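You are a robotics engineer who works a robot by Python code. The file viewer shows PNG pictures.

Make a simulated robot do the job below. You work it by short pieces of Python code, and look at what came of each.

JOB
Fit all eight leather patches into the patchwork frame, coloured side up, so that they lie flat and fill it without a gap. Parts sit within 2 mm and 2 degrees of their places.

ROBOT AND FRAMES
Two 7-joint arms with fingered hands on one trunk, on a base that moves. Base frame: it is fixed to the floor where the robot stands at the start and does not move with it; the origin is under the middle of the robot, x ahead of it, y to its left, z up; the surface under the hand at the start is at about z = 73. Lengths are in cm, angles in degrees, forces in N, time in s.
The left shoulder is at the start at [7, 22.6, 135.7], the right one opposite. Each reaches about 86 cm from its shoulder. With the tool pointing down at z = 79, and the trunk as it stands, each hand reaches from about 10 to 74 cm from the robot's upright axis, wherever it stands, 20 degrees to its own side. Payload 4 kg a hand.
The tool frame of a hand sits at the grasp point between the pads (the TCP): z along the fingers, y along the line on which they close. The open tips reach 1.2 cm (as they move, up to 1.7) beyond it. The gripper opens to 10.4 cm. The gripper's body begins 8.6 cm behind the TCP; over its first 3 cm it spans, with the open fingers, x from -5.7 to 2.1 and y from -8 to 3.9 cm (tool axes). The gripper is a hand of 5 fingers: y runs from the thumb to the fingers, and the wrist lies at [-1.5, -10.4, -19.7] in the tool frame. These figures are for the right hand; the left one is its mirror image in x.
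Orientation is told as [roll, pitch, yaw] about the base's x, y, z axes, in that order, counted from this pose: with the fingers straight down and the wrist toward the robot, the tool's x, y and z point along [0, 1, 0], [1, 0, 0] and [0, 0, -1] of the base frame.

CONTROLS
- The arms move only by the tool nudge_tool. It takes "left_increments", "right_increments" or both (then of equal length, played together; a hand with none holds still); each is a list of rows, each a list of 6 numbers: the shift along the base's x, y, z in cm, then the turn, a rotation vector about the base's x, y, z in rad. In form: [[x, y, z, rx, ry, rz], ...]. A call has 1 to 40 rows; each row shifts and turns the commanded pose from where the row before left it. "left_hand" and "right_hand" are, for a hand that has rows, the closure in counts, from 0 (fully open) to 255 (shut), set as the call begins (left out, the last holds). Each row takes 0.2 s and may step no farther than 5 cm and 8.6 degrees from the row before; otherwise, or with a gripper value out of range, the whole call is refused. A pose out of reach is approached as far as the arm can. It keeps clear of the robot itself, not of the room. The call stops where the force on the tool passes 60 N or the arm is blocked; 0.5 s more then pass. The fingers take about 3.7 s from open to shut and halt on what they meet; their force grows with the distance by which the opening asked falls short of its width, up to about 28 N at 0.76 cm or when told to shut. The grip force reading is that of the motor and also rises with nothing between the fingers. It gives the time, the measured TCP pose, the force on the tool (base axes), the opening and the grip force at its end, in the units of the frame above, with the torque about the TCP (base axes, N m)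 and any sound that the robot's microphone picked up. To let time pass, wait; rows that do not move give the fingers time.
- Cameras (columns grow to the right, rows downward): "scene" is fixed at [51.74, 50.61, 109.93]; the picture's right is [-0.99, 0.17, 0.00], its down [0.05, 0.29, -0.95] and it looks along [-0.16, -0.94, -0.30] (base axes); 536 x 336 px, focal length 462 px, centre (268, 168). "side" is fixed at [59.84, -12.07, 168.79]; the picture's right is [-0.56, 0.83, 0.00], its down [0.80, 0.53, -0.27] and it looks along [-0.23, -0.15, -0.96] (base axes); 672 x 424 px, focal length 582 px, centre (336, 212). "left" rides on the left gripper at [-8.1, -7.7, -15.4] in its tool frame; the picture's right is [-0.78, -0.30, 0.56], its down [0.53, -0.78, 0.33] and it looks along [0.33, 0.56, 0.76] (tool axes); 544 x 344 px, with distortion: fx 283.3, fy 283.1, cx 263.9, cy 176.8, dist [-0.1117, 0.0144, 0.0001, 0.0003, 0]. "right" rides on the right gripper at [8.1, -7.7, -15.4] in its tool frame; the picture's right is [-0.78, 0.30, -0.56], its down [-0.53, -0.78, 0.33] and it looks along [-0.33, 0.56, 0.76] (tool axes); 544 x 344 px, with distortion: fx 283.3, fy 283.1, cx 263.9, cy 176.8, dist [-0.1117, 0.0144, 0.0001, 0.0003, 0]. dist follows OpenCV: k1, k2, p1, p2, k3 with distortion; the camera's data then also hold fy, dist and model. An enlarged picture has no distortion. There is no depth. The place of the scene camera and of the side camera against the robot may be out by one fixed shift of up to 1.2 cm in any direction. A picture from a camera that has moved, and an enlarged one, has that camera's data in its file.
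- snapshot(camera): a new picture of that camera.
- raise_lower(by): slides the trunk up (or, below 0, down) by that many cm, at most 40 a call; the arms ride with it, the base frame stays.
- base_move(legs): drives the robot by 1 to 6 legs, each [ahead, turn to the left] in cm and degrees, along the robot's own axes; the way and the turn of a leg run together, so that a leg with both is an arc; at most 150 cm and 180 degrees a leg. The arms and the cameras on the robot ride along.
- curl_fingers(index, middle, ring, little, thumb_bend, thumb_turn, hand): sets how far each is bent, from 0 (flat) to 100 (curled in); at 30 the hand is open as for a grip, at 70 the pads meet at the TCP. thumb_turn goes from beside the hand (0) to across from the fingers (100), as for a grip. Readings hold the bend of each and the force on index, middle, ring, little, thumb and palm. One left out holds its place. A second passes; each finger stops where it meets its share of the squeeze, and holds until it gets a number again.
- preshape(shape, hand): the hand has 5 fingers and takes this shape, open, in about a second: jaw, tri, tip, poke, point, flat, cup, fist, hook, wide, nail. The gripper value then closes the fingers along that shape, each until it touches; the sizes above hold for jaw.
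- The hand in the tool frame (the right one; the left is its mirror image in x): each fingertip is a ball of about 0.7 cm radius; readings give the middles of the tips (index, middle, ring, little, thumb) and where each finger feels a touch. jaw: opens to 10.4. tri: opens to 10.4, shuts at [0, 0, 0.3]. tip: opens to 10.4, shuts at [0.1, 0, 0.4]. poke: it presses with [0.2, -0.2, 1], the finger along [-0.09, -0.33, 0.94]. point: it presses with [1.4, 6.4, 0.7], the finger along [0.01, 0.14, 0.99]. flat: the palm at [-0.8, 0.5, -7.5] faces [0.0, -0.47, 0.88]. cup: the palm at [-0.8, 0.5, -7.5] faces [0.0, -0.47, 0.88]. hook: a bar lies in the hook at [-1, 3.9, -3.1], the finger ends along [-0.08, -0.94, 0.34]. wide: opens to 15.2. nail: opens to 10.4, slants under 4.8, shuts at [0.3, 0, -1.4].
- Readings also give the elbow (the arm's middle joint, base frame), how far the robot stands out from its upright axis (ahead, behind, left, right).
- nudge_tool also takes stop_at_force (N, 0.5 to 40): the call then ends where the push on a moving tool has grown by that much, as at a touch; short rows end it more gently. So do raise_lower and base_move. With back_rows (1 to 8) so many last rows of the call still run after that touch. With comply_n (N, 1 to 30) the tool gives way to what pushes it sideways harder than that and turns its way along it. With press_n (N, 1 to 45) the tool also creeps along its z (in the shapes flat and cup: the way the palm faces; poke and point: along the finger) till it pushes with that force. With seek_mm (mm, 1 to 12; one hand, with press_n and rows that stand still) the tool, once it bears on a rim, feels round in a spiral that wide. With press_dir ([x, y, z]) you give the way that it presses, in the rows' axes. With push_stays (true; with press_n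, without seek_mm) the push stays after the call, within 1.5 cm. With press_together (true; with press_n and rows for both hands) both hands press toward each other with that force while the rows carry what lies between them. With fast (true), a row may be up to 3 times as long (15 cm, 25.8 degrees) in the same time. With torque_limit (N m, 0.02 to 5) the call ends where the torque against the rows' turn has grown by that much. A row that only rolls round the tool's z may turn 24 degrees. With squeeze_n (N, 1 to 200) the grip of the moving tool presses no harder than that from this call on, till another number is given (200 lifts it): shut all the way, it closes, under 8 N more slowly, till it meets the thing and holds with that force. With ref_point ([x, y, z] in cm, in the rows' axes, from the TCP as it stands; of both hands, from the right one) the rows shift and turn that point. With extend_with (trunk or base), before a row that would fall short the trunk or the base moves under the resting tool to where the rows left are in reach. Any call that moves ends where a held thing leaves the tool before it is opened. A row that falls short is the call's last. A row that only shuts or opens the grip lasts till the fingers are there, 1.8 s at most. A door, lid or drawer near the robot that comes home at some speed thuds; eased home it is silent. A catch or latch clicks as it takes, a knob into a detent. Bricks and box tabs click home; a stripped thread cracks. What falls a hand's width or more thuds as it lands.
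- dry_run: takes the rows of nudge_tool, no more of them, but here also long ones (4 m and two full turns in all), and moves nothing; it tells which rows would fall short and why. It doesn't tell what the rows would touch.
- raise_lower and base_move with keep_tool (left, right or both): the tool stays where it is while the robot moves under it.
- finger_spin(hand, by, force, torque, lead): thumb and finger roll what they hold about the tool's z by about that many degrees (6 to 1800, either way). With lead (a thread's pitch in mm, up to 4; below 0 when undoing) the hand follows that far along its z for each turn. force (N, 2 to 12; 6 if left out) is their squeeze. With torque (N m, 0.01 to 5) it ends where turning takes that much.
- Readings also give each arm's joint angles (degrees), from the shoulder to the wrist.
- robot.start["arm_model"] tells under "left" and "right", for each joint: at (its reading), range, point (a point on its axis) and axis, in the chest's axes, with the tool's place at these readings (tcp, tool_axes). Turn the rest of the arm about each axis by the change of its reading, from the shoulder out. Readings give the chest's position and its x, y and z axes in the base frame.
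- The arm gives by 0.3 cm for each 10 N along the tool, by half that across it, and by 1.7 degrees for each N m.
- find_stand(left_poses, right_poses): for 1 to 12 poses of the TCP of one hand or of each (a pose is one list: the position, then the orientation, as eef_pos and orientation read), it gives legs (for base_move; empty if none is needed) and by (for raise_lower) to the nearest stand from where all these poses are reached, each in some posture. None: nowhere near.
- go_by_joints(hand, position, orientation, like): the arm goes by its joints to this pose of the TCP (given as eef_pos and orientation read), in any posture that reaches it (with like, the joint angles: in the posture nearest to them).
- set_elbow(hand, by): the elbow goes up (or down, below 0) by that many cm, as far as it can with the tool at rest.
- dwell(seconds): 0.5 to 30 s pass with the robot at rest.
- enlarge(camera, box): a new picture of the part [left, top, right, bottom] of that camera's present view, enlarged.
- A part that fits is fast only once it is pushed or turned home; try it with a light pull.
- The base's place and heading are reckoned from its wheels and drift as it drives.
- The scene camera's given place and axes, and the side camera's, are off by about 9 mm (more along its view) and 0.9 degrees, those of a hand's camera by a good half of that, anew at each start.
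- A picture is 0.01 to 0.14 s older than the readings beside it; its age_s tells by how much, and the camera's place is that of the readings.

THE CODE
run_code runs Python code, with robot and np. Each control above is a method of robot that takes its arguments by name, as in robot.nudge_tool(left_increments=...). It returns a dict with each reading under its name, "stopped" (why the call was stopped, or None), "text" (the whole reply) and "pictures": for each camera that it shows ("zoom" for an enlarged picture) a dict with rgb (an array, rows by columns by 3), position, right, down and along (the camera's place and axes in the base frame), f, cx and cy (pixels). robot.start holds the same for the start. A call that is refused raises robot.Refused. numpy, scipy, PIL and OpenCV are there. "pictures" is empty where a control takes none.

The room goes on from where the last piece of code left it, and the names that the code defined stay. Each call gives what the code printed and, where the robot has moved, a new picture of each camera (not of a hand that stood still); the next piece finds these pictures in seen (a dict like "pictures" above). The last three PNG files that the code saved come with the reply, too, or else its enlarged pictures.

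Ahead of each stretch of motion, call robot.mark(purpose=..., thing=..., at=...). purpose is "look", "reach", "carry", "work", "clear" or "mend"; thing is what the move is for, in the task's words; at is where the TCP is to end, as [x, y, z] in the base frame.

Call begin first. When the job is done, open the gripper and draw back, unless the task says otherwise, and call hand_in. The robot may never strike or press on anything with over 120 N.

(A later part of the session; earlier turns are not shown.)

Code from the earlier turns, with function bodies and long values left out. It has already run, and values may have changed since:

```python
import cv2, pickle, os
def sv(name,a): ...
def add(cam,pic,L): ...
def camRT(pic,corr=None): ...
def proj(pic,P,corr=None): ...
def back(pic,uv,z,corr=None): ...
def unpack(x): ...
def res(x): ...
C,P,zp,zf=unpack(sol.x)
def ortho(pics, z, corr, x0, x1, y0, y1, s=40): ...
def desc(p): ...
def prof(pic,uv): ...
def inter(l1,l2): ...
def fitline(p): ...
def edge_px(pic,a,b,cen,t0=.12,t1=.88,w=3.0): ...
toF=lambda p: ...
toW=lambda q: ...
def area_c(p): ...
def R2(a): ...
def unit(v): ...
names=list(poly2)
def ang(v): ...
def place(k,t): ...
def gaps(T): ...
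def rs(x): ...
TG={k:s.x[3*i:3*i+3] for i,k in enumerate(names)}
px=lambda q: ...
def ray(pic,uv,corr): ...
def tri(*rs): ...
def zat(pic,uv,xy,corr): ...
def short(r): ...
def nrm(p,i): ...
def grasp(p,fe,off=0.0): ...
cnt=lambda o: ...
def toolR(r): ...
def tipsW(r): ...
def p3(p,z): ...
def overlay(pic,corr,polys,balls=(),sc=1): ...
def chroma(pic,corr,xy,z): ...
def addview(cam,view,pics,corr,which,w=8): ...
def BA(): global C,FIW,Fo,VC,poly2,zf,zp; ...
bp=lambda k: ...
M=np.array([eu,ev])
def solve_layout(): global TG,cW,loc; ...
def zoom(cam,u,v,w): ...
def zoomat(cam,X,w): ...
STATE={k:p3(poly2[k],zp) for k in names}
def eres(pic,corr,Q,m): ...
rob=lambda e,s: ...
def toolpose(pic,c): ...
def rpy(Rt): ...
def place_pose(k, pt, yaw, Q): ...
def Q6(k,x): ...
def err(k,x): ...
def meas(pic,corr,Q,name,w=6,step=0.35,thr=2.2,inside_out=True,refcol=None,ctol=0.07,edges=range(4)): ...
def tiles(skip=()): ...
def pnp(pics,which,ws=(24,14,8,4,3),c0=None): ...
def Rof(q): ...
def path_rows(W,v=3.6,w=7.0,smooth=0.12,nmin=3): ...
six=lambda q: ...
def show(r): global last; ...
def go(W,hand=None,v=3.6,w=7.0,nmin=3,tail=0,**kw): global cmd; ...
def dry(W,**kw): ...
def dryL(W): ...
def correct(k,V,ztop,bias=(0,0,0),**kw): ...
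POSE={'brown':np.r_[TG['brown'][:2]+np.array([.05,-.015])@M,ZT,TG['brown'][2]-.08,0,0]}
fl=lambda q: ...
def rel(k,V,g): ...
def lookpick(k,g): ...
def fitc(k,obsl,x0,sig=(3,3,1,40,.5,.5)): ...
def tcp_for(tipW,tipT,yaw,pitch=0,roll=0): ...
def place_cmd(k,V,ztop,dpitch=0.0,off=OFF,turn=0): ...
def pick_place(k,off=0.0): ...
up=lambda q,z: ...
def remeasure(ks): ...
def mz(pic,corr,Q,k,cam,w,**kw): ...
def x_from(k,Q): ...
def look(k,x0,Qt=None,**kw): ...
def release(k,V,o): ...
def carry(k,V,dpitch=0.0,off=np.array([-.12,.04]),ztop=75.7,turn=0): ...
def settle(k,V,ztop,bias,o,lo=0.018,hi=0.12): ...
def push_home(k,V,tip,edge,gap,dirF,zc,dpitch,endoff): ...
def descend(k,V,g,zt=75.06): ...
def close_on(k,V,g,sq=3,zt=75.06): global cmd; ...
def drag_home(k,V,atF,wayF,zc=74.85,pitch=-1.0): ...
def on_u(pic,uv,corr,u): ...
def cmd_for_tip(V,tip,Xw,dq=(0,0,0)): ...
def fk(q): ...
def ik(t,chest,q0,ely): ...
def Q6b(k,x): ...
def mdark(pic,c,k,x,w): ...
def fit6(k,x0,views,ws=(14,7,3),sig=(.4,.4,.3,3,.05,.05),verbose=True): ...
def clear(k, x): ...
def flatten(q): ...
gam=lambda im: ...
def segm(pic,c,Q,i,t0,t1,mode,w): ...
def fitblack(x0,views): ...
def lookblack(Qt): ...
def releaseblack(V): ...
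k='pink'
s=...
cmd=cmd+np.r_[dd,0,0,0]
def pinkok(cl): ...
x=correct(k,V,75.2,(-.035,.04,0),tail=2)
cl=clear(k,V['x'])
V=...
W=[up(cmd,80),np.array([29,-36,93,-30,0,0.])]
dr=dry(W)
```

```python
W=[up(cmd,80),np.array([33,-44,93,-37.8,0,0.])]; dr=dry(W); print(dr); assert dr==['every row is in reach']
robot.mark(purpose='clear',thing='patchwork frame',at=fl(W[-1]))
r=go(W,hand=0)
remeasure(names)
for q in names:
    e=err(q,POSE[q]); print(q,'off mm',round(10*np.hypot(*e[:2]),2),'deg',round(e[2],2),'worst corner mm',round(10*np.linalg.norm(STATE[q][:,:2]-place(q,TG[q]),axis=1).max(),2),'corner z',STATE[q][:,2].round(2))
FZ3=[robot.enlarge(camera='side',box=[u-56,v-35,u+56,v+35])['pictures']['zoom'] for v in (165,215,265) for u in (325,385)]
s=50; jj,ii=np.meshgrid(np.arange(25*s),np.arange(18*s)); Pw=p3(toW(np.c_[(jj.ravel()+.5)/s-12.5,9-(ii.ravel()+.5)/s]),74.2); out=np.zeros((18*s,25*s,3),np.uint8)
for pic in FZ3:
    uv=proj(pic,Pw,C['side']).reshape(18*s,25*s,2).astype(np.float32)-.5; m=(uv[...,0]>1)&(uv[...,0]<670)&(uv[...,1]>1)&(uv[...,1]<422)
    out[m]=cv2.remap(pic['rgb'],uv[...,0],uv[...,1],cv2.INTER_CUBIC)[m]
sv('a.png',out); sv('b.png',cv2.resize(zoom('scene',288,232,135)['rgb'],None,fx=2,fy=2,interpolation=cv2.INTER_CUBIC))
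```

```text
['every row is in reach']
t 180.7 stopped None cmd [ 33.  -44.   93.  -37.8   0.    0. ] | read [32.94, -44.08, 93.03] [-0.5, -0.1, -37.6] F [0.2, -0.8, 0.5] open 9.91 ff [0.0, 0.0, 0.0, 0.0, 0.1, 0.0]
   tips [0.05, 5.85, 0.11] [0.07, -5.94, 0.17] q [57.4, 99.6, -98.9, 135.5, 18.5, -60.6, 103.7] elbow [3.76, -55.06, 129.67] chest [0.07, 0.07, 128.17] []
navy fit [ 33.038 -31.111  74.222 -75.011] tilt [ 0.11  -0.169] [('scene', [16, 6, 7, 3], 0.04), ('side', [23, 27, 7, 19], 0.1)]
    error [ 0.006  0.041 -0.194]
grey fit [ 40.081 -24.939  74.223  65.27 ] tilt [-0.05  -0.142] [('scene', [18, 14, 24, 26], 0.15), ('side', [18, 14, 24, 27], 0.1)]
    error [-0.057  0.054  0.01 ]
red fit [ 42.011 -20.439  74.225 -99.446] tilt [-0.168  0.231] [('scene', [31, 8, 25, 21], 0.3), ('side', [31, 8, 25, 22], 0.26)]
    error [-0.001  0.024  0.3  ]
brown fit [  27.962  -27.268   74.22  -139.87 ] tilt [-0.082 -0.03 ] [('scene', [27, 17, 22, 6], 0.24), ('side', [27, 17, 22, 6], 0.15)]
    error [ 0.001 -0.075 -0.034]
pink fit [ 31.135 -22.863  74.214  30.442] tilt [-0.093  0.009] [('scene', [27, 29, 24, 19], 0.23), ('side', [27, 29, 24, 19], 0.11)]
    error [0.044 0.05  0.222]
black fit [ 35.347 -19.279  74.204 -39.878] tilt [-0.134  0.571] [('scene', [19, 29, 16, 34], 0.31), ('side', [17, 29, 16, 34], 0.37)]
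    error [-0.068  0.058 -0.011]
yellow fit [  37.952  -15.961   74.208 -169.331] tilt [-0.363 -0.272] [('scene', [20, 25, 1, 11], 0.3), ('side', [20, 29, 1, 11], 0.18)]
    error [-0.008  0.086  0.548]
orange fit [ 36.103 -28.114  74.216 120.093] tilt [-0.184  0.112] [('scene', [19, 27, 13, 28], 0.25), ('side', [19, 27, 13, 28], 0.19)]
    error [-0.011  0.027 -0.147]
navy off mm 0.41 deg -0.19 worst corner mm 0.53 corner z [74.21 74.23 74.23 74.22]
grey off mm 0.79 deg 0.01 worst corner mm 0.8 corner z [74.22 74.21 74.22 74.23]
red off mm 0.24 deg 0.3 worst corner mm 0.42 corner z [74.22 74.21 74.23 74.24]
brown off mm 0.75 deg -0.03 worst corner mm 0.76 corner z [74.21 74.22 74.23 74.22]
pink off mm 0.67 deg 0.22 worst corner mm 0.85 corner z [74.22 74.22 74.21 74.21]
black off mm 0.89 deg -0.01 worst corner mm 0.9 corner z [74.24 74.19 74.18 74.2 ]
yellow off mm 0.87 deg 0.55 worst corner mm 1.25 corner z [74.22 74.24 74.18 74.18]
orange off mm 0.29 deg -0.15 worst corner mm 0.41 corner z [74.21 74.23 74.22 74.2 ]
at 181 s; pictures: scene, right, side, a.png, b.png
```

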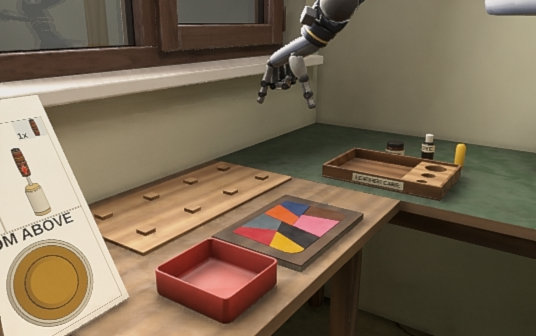

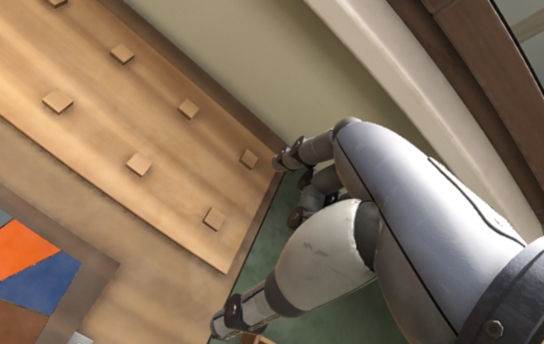

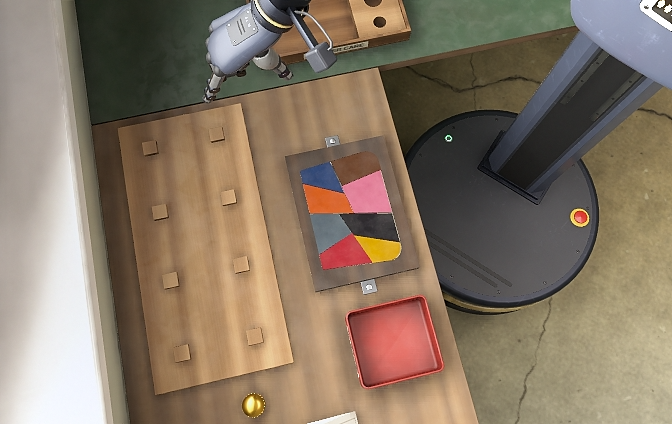

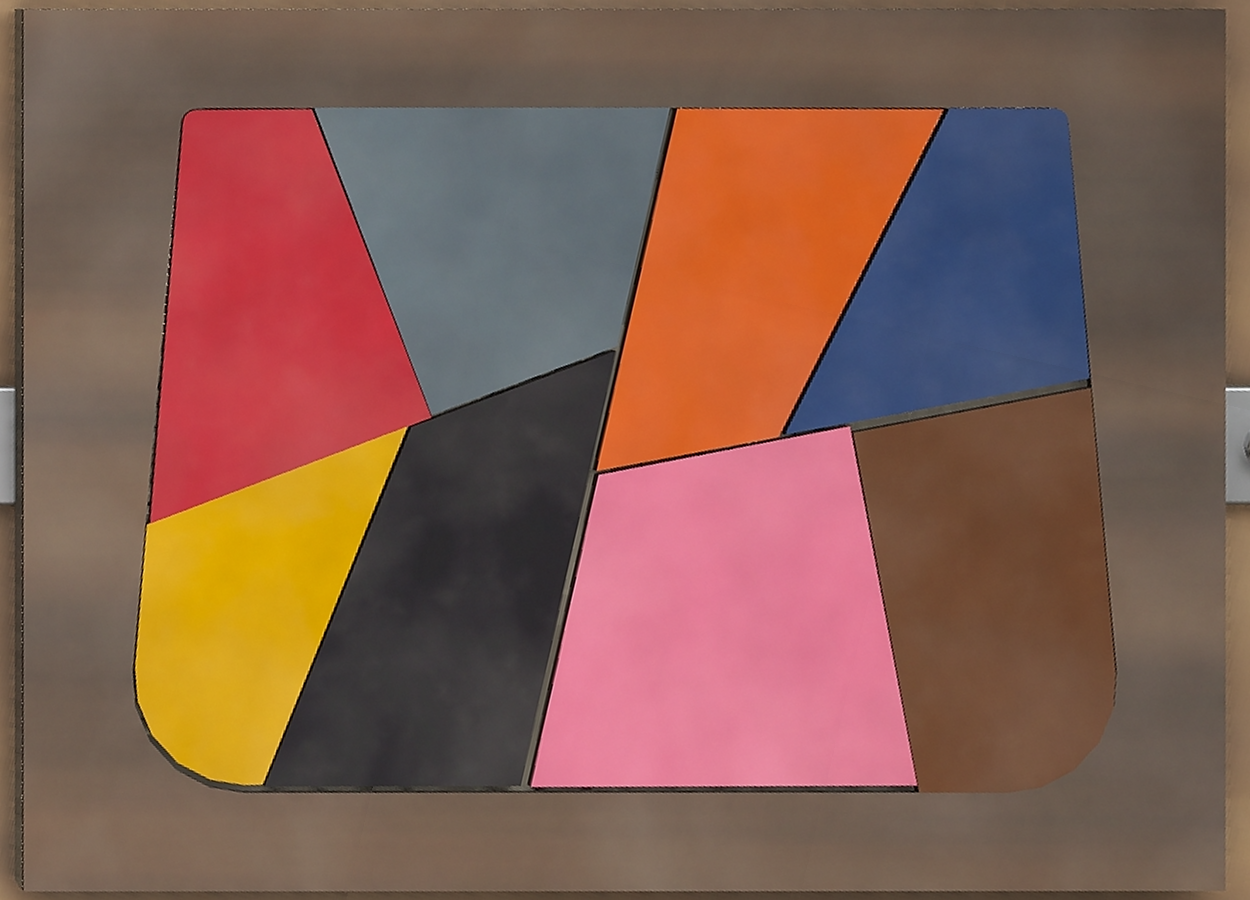

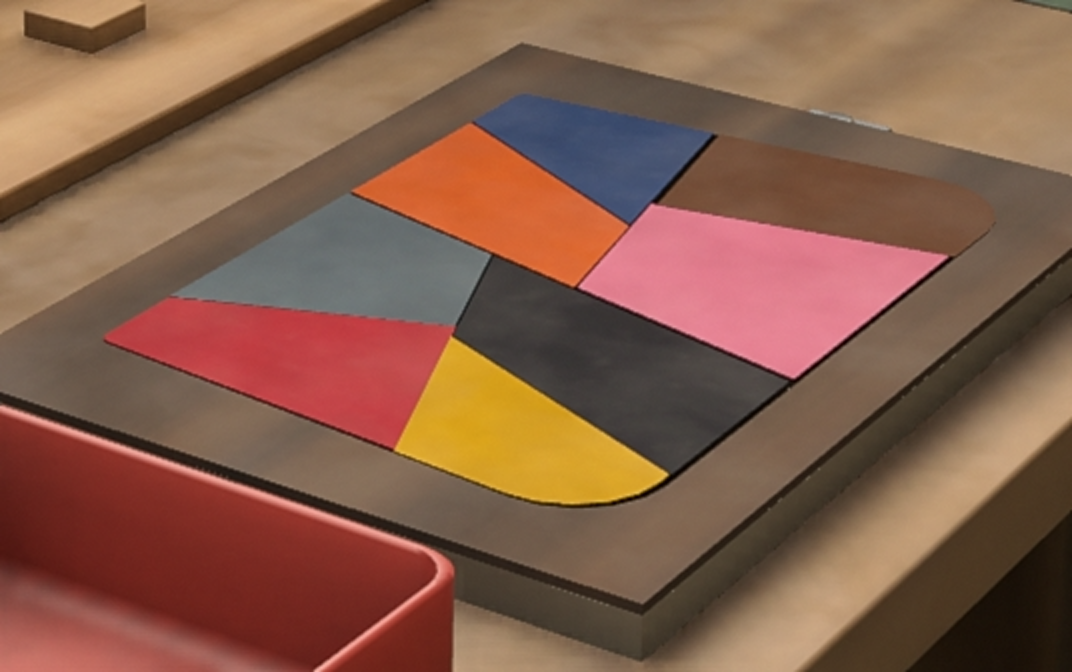

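Request:
hand_in()

```text
Handed in.
```

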